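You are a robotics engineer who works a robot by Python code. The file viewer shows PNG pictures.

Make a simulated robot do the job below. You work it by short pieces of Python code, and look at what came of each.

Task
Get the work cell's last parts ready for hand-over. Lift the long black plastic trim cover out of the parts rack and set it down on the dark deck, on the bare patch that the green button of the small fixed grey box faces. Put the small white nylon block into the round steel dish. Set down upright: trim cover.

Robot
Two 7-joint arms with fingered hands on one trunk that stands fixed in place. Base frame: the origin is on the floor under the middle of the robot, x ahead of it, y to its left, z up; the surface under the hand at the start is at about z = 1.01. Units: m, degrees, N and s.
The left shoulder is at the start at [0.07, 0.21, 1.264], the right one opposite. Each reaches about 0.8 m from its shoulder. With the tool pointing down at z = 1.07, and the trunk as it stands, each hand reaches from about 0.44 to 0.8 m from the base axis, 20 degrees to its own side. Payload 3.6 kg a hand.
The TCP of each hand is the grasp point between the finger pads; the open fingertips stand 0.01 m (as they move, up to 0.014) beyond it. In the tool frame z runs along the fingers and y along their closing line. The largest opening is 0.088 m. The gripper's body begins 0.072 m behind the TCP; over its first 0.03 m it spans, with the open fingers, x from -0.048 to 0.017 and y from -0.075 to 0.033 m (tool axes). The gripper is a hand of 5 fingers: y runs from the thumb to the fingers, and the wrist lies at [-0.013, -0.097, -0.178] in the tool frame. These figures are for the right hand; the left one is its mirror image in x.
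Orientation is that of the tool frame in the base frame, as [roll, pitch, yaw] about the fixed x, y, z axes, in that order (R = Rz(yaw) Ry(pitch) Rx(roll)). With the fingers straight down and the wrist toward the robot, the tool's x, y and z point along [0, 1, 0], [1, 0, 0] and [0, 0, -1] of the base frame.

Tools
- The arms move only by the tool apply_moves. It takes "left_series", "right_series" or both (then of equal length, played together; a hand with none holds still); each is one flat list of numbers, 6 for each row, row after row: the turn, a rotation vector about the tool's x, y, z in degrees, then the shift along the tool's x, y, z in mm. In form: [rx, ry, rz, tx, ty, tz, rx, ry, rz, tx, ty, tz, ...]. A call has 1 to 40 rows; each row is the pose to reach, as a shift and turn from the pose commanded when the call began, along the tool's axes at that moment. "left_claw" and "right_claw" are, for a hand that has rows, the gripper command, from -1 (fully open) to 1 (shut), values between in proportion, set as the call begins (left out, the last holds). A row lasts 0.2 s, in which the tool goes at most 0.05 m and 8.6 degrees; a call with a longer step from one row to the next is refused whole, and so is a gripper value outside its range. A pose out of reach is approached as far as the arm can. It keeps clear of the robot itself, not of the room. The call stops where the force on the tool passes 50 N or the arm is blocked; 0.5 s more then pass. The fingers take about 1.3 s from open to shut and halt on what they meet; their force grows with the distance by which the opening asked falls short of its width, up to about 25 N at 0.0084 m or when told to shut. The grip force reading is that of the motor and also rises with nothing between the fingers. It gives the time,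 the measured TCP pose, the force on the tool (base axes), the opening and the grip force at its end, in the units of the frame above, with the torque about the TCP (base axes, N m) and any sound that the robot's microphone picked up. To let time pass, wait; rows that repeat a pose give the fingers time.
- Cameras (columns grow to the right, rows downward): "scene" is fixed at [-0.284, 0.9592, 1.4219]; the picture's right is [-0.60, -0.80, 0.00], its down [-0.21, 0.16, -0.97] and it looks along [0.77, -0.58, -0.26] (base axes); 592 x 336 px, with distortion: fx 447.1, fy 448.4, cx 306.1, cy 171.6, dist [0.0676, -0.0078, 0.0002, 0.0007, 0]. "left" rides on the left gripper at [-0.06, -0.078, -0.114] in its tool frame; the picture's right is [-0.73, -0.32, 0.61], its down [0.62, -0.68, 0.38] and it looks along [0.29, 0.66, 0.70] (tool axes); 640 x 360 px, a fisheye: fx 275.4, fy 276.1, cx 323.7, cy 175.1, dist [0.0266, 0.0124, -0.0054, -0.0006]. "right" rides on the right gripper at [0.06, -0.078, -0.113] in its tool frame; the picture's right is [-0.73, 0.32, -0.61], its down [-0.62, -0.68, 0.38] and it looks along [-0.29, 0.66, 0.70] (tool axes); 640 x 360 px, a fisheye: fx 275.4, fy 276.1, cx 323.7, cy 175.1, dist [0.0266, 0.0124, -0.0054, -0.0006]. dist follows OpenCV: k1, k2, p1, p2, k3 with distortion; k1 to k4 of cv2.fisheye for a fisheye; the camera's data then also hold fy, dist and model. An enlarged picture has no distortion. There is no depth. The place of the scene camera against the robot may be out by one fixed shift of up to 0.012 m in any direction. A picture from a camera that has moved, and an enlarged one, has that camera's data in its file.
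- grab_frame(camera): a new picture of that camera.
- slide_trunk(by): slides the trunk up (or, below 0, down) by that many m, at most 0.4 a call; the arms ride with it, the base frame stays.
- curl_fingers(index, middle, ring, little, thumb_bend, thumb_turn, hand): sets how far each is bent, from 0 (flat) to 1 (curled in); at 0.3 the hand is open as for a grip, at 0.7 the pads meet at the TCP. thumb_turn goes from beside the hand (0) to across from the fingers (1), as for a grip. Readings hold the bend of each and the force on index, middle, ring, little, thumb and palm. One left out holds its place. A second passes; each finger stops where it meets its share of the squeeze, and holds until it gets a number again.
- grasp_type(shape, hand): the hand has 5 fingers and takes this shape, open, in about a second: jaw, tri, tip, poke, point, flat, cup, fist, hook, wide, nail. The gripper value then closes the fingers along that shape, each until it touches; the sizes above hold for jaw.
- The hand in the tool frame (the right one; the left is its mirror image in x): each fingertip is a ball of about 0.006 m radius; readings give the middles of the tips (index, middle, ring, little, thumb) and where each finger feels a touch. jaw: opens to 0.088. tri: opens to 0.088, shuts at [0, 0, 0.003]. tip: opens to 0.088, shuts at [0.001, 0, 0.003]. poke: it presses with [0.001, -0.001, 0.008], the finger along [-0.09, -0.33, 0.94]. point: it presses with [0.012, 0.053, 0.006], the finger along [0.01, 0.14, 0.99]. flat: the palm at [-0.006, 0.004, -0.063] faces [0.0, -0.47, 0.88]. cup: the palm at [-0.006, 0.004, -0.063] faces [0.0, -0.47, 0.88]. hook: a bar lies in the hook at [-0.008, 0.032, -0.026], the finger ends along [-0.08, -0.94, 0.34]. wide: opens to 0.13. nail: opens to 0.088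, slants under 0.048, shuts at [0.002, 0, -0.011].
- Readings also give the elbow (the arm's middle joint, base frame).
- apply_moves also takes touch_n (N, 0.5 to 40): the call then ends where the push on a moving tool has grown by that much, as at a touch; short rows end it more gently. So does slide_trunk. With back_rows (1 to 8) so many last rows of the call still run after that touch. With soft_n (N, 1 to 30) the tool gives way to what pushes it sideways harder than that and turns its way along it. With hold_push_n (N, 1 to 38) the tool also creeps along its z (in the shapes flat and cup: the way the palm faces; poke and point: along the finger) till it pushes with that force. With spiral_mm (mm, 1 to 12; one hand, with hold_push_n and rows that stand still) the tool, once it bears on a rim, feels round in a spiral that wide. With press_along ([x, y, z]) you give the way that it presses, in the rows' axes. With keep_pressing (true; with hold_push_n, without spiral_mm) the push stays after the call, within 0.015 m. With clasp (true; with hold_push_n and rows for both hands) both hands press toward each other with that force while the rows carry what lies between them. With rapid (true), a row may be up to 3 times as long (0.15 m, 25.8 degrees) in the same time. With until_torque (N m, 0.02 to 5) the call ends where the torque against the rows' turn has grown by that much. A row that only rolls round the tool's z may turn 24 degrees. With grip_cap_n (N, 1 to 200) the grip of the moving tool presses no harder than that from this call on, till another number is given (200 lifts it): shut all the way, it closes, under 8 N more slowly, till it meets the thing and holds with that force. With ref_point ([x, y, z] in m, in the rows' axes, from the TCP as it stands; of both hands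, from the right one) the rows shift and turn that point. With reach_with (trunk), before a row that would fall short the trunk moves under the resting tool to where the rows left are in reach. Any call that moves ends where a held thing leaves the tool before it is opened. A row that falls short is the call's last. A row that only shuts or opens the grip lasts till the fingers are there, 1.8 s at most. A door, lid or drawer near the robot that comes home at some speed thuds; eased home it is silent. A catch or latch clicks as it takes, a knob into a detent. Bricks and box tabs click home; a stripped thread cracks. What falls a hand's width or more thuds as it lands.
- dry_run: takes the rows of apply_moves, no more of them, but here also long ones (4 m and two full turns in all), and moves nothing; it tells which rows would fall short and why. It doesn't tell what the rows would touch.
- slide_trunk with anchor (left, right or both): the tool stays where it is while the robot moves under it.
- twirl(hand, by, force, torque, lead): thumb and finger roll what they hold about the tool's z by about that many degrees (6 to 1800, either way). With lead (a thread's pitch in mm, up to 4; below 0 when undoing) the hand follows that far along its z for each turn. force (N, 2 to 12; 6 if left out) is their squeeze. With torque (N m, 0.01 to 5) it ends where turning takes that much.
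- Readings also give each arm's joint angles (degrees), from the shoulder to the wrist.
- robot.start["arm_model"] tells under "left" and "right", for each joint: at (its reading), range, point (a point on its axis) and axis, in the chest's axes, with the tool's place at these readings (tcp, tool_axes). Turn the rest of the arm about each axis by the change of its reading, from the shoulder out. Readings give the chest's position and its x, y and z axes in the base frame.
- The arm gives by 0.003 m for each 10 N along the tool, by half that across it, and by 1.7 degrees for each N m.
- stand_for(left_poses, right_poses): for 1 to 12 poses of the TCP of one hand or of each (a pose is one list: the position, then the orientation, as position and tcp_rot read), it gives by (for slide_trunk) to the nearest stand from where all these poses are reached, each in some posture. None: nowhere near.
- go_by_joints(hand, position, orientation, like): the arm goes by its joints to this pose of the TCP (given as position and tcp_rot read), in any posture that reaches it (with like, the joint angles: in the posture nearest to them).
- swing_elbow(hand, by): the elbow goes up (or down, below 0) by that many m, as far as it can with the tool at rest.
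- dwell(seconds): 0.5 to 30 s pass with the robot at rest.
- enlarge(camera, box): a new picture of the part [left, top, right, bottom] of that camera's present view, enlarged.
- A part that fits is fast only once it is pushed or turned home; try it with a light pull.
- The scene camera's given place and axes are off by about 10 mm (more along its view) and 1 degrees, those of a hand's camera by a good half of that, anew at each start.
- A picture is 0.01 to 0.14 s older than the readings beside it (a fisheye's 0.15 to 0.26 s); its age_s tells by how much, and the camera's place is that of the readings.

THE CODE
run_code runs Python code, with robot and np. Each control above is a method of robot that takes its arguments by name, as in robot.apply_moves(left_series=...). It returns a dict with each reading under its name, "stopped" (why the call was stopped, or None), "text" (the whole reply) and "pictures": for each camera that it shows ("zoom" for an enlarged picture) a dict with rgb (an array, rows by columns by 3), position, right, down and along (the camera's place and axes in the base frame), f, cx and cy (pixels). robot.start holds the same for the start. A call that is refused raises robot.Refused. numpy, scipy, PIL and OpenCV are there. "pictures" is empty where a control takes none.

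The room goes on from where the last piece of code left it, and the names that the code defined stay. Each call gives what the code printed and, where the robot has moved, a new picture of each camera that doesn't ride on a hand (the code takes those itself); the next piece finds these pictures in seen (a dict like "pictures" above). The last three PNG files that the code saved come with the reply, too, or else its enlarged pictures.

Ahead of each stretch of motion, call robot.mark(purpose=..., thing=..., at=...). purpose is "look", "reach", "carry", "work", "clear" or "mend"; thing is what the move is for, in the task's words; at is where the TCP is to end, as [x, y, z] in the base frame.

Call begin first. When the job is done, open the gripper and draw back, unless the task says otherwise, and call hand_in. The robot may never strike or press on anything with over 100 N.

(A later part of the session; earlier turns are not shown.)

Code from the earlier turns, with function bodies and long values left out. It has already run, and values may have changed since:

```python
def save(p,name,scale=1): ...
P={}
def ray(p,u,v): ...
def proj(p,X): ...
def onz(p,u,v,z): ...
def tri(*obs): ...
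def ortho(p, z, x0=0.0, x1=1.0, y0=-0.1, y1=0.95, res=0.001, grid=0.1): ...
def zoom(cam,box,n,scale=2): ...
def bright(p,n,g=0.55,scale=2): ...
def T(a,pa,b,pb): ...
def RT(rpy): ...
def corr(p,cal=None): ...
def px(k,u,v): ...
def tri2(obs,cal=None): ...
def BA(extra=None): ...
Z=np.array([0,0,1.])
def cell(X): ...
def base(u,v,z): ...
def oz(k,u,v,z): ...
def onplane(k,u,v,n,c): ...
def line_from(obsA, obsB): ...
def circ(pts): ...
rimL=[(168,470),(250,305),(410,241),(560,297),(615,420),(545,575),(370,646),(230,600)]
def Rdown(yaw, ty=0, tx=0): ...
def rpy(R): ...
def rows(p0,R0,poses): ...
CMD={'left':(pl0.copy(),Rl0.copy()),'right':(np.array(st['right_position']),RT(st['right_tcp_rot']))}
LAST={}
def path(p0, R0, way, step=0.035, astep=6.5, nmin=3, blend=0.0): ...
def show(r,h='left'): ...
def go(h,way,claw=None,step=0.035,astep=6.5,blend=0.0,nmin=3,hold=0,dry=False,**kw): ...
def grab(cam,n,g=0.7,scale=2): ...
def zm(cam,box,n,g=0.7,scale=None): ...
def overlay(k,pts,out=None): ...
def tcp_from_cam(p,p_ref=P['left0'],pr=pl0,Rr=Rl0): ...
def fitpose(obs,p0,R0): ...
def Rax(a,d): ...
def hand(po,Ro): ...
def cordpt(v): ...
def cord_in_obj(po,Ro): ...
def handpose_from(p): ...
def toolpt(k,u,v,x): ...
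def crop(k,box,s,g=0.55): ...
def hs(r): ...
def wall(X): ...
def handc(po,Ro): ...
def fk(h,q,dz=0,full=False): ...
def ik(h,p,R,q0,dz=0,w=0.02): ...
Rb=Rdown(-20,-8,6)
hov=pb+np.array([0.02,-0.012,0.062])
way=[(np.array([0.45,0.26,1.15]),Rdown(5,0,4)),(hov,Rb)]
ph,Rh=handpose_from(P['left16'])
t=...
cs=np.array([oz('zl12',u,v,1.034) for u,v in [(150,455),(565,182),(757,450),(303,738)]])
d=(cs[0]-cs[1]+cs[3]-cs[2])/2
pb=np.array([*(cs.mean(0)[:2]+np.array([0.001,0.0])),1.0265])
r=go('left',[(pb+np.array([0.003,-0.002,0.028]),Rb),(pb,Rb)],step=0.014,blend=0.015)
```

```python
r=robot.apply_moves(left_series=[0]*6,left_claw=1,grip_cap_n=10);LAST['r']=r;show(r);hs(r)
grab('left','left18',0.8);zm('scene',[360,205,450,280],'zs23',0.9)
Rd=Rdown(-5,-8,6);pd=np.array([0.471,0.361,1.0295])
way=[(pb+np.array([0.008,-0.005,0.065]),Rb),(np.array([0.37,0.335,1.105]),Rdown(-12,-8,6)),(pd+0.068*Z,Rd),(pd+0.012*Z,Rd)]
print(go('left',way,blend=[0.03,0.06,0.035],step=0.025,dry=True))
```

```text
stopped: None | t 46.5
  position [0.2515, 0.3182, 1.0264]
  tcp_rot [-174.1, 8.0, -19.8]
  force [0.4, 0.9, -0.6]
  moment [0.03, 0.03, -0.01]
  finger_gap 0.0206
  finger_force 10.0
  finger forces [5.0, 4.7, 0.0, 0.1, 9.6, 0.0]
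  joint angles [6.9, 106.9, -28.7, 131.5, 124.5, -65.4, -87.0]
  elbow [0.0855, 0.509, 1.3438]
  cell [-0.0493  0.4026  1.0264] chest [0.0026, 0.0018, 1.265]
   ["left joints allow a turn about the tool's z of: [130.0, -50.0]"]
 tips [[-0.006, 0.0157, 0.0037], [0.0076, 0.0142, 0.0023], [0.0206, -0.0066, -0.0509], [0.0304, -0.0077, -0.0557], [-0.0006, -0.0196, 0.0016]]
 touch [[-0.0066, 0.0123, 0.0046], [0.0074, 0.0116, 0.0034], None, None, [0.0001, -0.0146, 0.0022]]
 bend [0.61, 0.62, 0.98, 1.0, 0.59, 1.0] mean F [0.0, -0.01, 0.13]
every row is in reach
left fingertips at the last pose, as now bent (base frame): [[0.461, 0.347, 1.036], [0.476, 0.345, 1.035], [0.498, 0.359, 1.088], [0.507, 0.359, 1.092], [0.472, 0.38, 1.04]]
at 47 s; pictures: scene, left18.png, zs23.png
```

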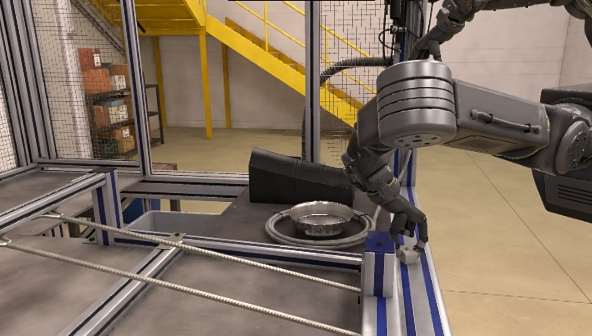

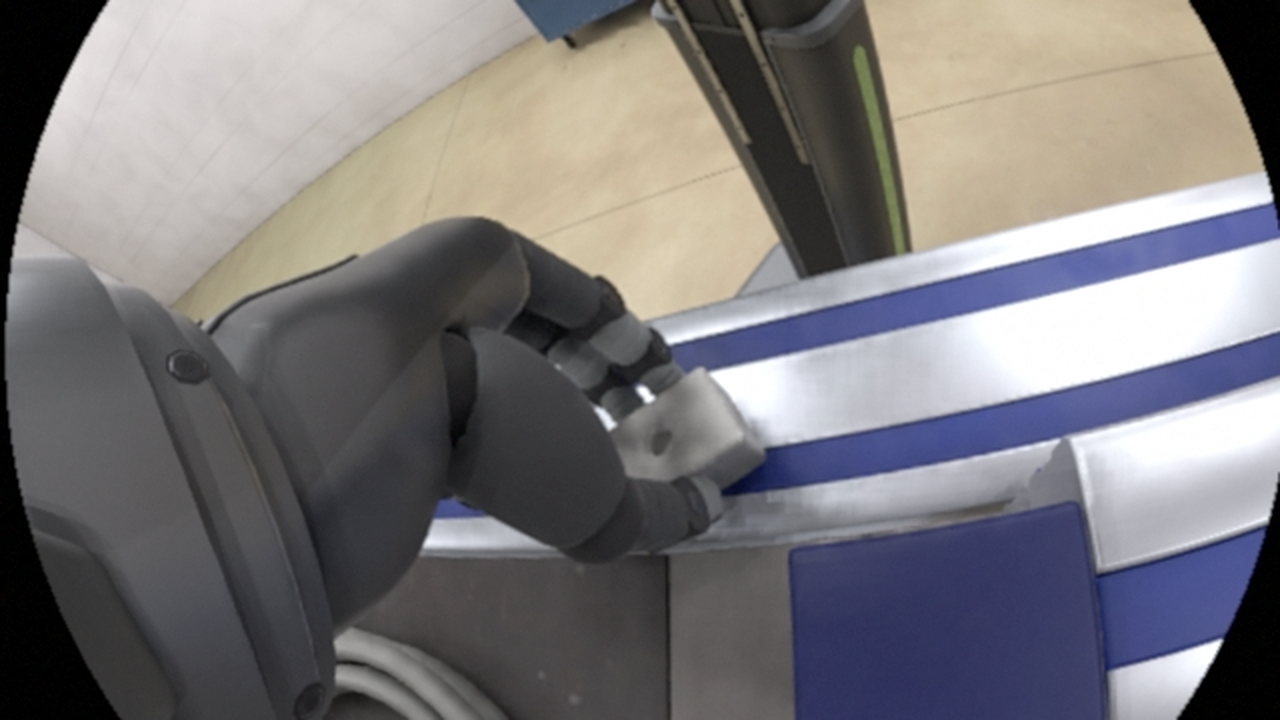

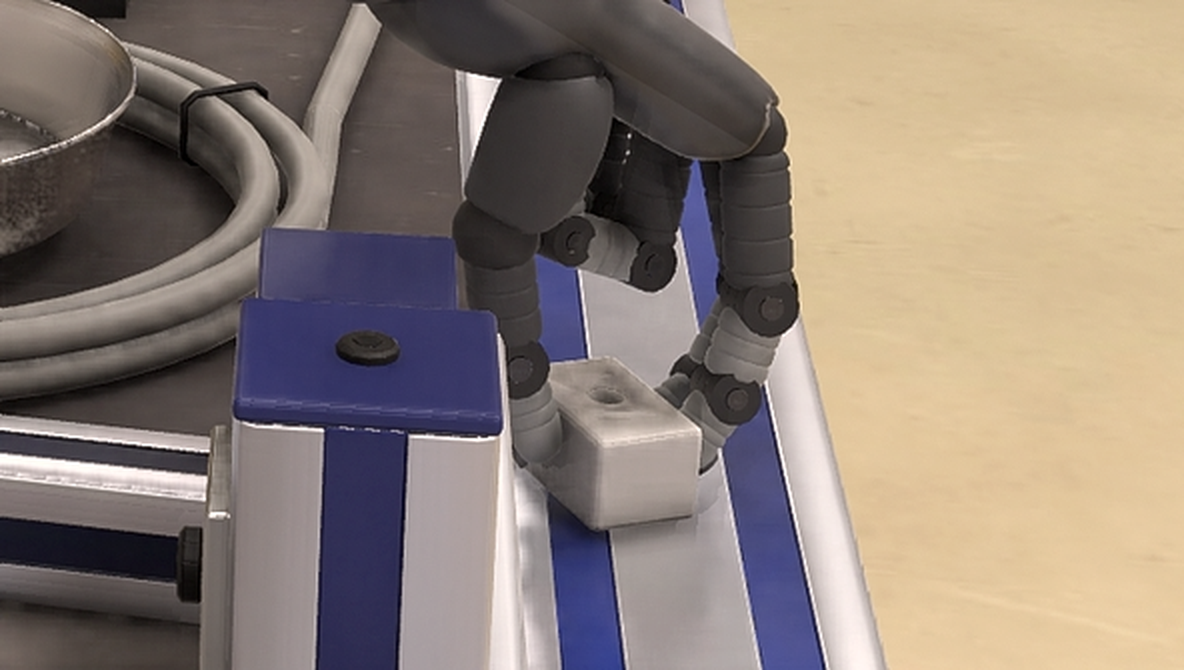

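```python
robot.mark(purpose='carry',thing='small white nylon block',at=[float(x) for x in pd])
r=go('left',way,blend=[0.03,0.06,0.035],step=0.025)
if not r['stopped']:
    hs(r)
    r=go('left',[(pd-0.006*Z,Rd)],step=0.003,touch_n=2.0);hs(r)
grab('left','left19',0.8);zm('scene',[260,170,380,260],'zs24',0.8);zm('right',[0,70,130,220],'zr6',0.8)
```

```text
stopped: None | t 50.1
  position [0.4693, 0.3594, 1.0404]
  tcp_rot [-174.0, 8.1, -5.0]
  force [0.7, -0.6, 1.2]
  moment [0.01, 0.03, -0.01]
  finger_gap 0.0201
  finger_force 10.3
  finger forces [4.6, 4.2, 0.0, 0.0, 9.3, 0.0]
  joint angles [-56.6, 127.7, 26.4, 79.6, 152.9, -70.6, -98.7]
  elbow [0.2478, 0.4432, 1.3555]
  cell [0.0746 0.5864 1.0404] chest [0.0031, 0.0019, 1.267]
   ["left joints allow a turn about the tool's z of: [20.0, -70.0]"]
 tips [[-0.006, 0.0157, 0.0037], [0.0066, 0.0143, 0.0033], [0.0218, -0.0027, -0.0549], [0.0306, -0.0035, -0.0592], [-0.0012, -0.0182, 0.002]]
 touch [[-0.007, 0.0113, 0.0036], [0.0068, 0.011, 0.0037], None, None, [-0.0012, -0.015, 0.0016]]
 bend [0.61, 0.62, 1.0, 1.0, 0.58, 1.0] mean F None
CMD from measured
stopped: stopped in row 4 (left hand): the force on the tool changed by as much as was asked; the commanded pose now lies on the row's line, as far along as the tool got | t 51.3
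  position [0.4693, 0.3597, 1.0401]
  tcp_rot [-174.0, 8.1, -5.0]
  force [0.0, -0.6, 0.9]
  moment [-0.04, -0.02, 0.02]
  finger_gap 0.0202
  finger_force 10.0
  finger forces [5.3, 4.7, 0.0, 0.0, 9.5, 0.1]
  joint angles [-56.8, 127.7, 26.6, 79.4, 152.8, -70.6, -98.7]
  elbow [0.2478, 0.4432, 1.3555]
  cell [0.0744 0.5866 1.0401] chest [0.0029, 0.0017, 1.2669]
   ["left joints allow a turn about the tool's z of: [20.0, -70.0]", "stopped in row 4 (left hand): the force on the tool changed by as much as was asked; the commanded pose now lies on the row's line, as far along as the tool got"]
 tips [[-0.007, 0.0146, 0.0028], [0.0066, 0.0143, 0.0033], [0.0218, -0.0027, -0.0549], [0.0306, -0.0035, -0.0592], [-0.0012, -0.0182, 0.002]]
 touch [[-0.0073, 0.0111, 0.0038], [0.0072, 0.0109, 0.0045], None, None, [-0.0008, -0.0152, 0.0024]]
 bend [0.61, 0.62, 1.0, 1.0, 0.58, 1.0] mean F None
at 51 s; pictures: scene, left19.png, zs24.png, zr6.png
```

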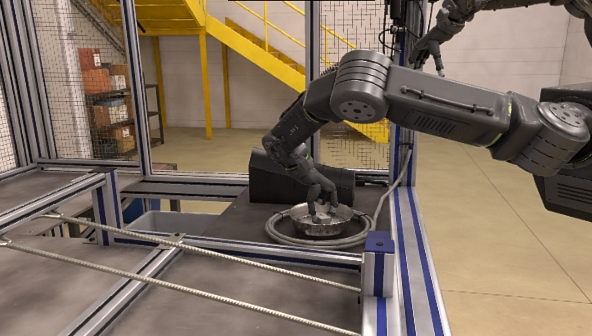

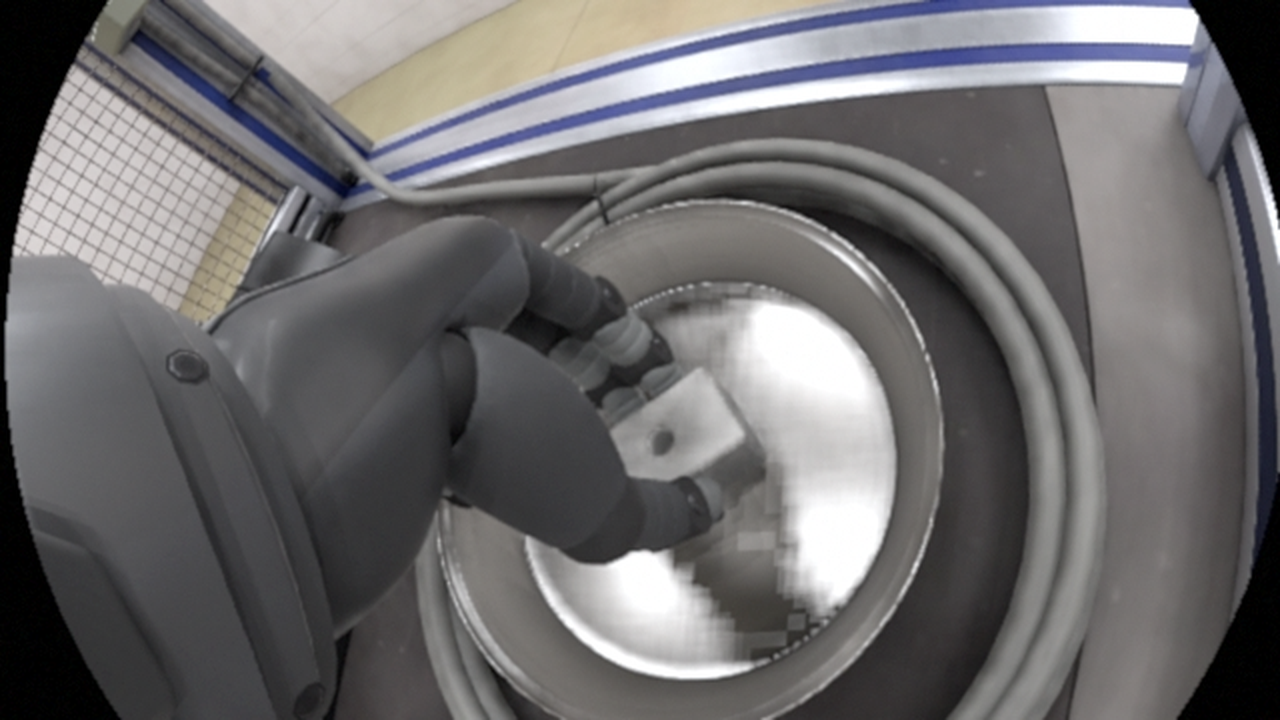

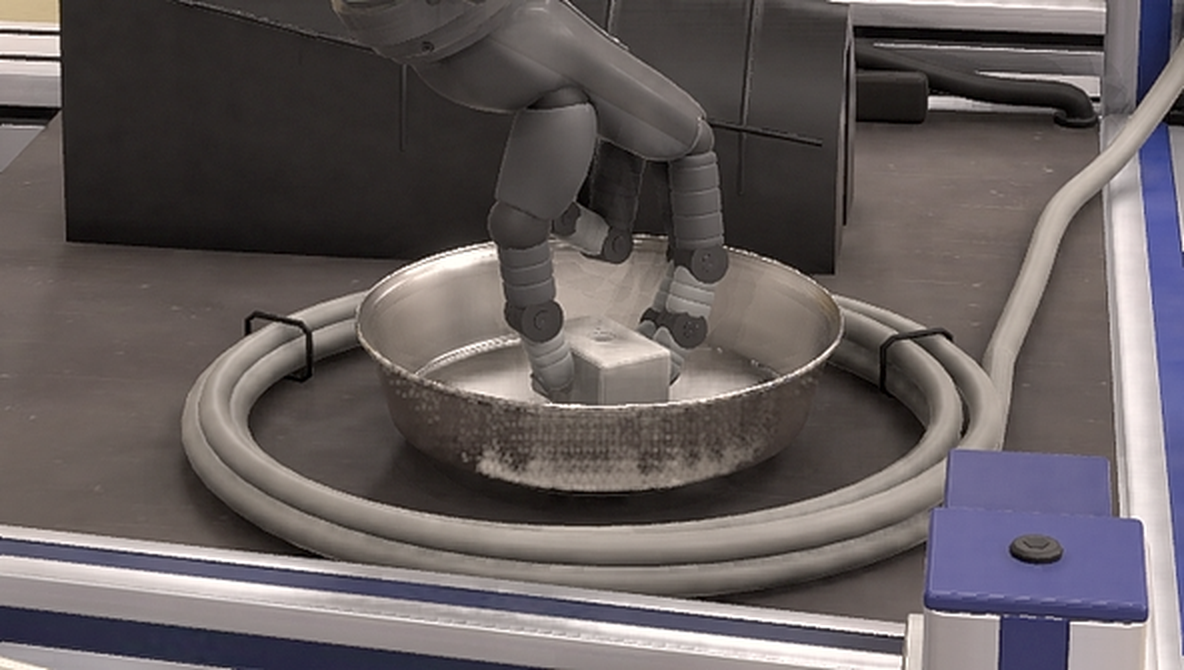

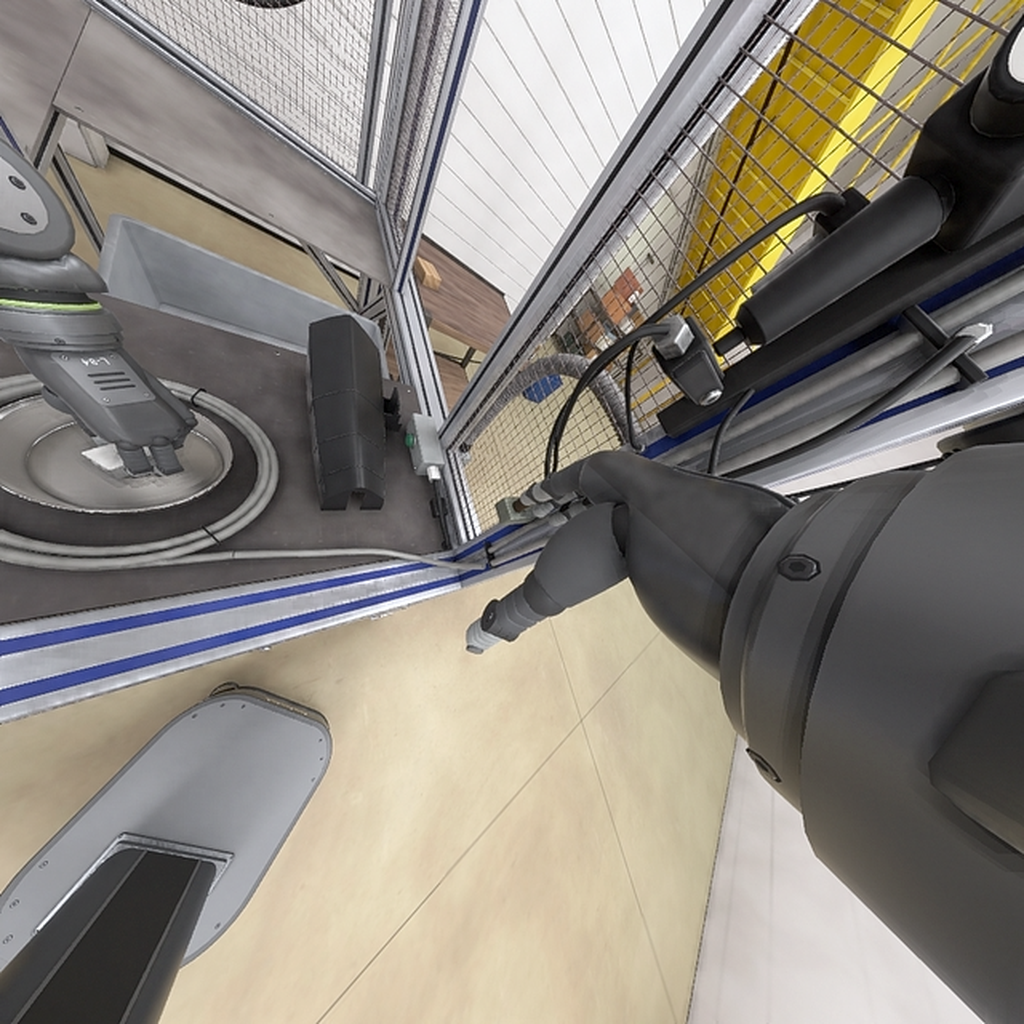

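```python
fl=[(229,480),(300,350),(410,307),(530,345),(592,450),(290,605),(250,405)]
f2=[(896,460),(850,332),(735,282),(700,679),(810,640),(560,620),(875,560)]
rim2=[(943,440),(860,262),(720,200),(440,540),(900,620),(500,680),(610,222)]
for z in [1.012,1.016,1.02,1.024,1.028]:
    a=circ([oz('zl4',u,v,z) for u,v in fl]);b=circ([oz('left19',u,v,z) for u,v in f2]);print('floor',z,a[0],round(a[1],4),b[0],round(b[1],4))
for z in [1.048,1.052,1.056]:
    a=circ([oz('zl4',u,v,z) for u,v in rimL]);b=circ([oz('left19',u,v,z) for u,v in rim2]);print('rim',z,a[0],round(a[1],4),b[0],round(b[1],4))
print('block hole',tri2([('left19',662,440),('zs24',601,336)]))
r=robot.dwell(seconds=0.6);print(r['left_mean force'],r['left_position'])
zm('scene',[300,200,345,230],'zs25',0.8)
```

```text
floor 1.012 [0.476  0.3623] 0.0648 [0.4764 0.3572] 0.0679
floor 1.016 [0.4739 0.3622] 0.0642 [0.4755 0.3591] 0.0662
floor 1.02 [0.4718 0.3621] 0.0635 [0.4745 0.3609] 0.0645
floor 1.024 [0.4697 0.3621] 0.0629 [0.4736 0.3628] 0.0628
floor 1.028 [0.4676 0.362 ] 0.0623 [0.4726 0.3646] 0.0611
rim 1.048 [0.4722 0.3617] 0.0753 [0.4753 0.3606] 0.0776
rim 1.052 [0.4699 0.3617] 0.0745 [0.4741 0.3628] 0.0751
rim 1.056 [0.4676 0.3616] 0.0737 [0.4729 0.3651] 0.0726
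block hole (array([0.4685, 0.3628, 1.0466]), [0.0012, 0.0012])
[0.29, -0.72, 1.07] [0.4703, 0.3616, 1.0403]
at 52 s; pictures: scene, zs25.png
```

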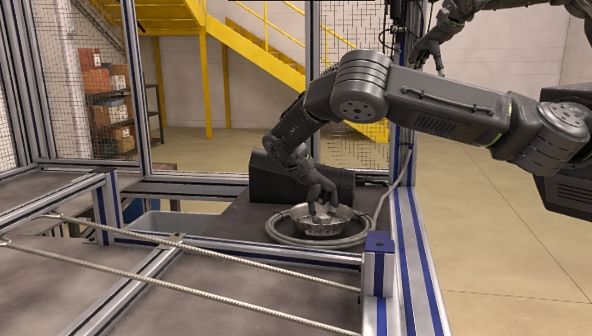

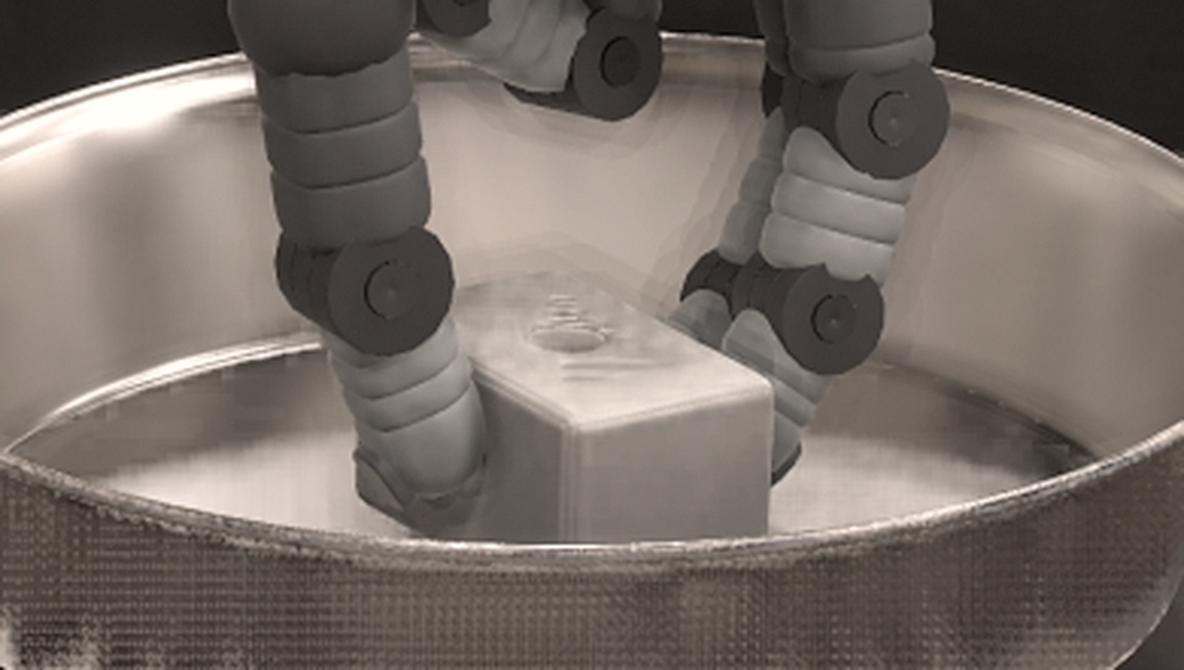

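```python
pC,RC=CMD['left']
end=np.array([0.36,0.36,1.22]);Re=Rdown(45,0,0)
up1=pC+np.array([0,0,0.055])
ps=[(pC,RC)]+path(pC,RC,[(up1,RC)],0.02,5,3)
ps2=path(up1,RC,[(np.array([0.43,0.36,1.16]),Rdown(20,-4,3)),(end,Re)],0.035,6.5,3,0.05)
t=robot.dry_run(left_series=rows(pC,RC,ps+ps2))['text'];print(t)
if t.startswith('every'):
    robot.mark(purpose='clear',thing='small white nylon block',at=[float(x) for x in end])
    r=robot.apply_moves(left_series=rows(pC,RC,ps),left_claw=-0.15);show(r)
    if not r['stopped']:
        r=robot.apply_moves(left_series=rows(up1,RC,ps2),left_claw=-1);show(r);LAST['r']=r;CMD['left']=ps2[-1]
    grab('left','left20',0.8);zm('scene',[230,130,430,275],'zs26',0.8);zm('right',[10,20,260,220],'zr7',0.8)
```

```text
every row is in reach
left fingertips at the last pose, as now bent (base frame): [[0.366, 0.346, 1.216], [0.376, 0.356, 1.216], [0.373, 0.379, 1.274], [0.379, 0.386, 1.278], [0.346, 0.374, 1.217]]
stopped: None | t 54.7
  position [0.4701, 0.3624, 1.0952]
  tcp_rot [-174.0, 8.1, -5.0]
  force [0.7, 0.2, 0.2]
  moment [0.02, 0.01, -0.01]
  finger_gap 0.0515
  finger_force 0.0
  finger forces [0.0, 0.0, 0.0, 0.0, 0.1, 0.1]
  joint angles [-49.3, 126.9, 26.9, 80.2, 151.9, -76.7, -94.6]
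  elbow [0.2354, 0.448, 1.3736]
  cell [0.0731 0.5891 1.0952] chest [0.003, 0.0019, 1.267]
   ["left joints allow a turn about the tool's z of: [10.0, -80.0]"]
stopped: None | t 57.1
  position [0.3607, 0.362, 1.2187]
  tcp_rot [179.5, -0.2, 45.0]
  force [0.1, -0.1, -0.4]
  moment [0.02, 0.04, 0.01]
  finger_gap 0.0804
  finger_force 0.1
  finger forces [0.1, 0.0, 0.0, 0.0, 0.0, 0.0]
  joint angles [34.3, 121.5, -27.8, 120.6, 140.3, -54.9, -40.1]
  elbow [0.0049, 0.4797, 1.4067]
  cell [-0.0036  0.511   1.2187] chest [0.0015, 0.0029, 1.2687]
   ["left joints allow a turn about the tool's z of: [50.0, -40.0]"]
at 58 s; pictures: scene, left20.png, zs26.png, zr7.png
```

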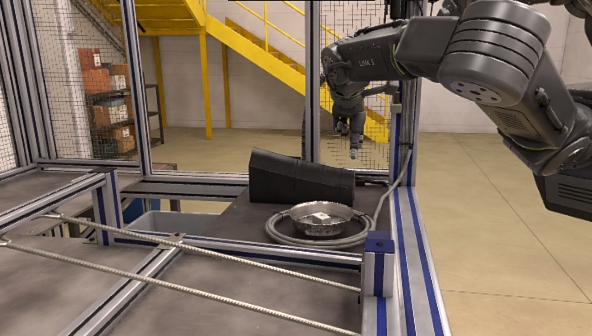

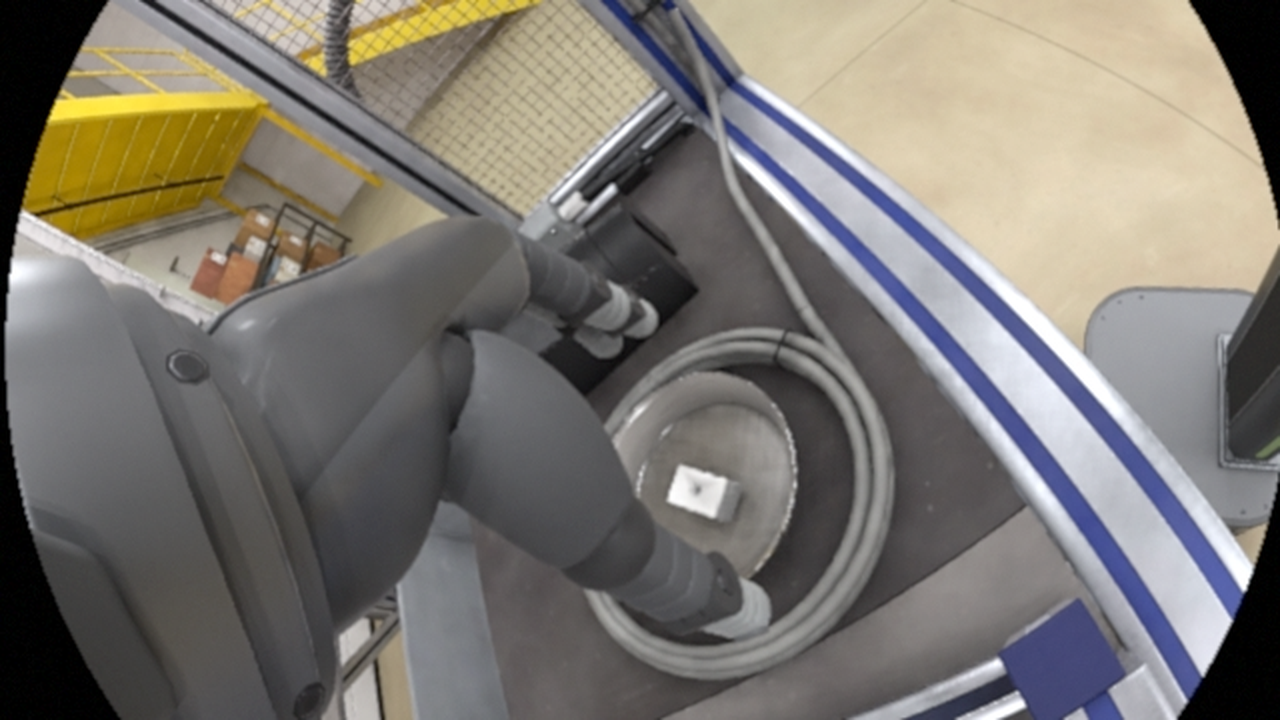

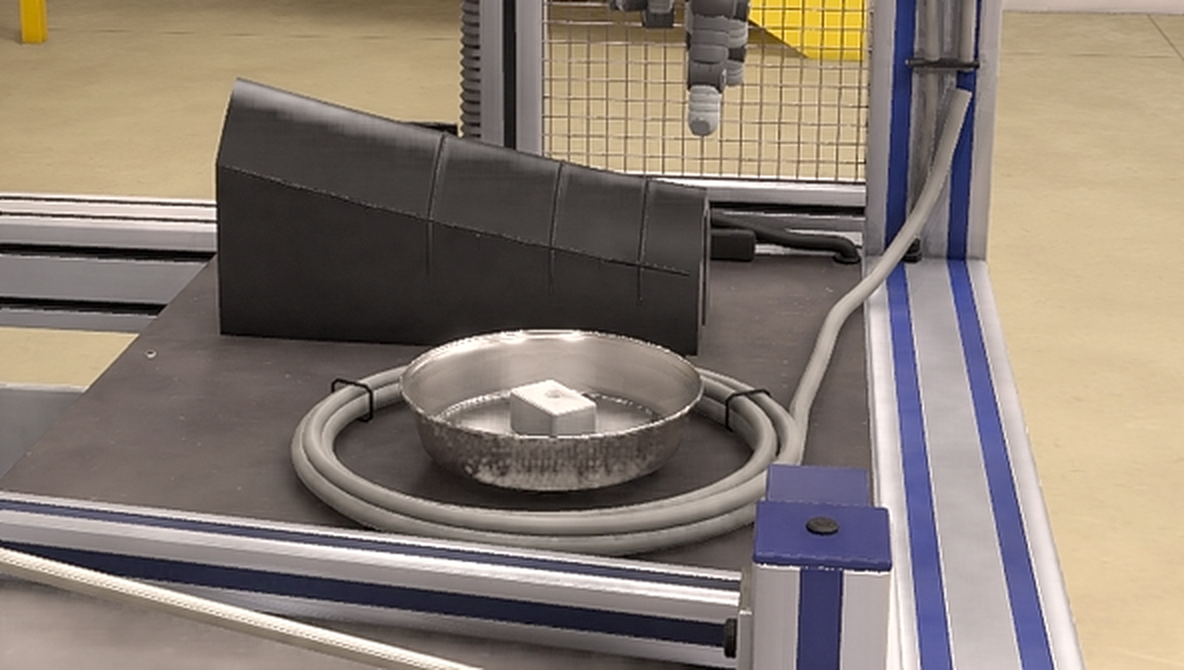

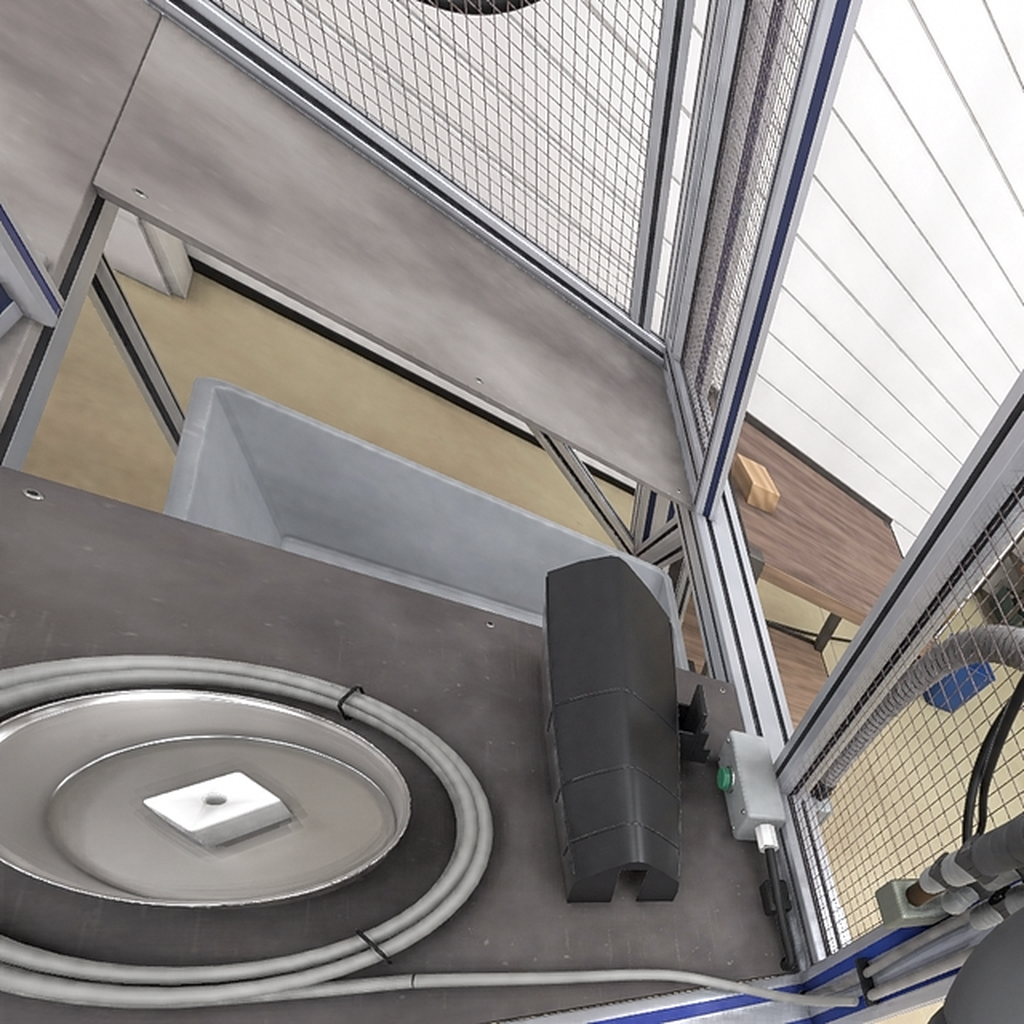

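Request:
hand_in()

```text
Handed in.
```

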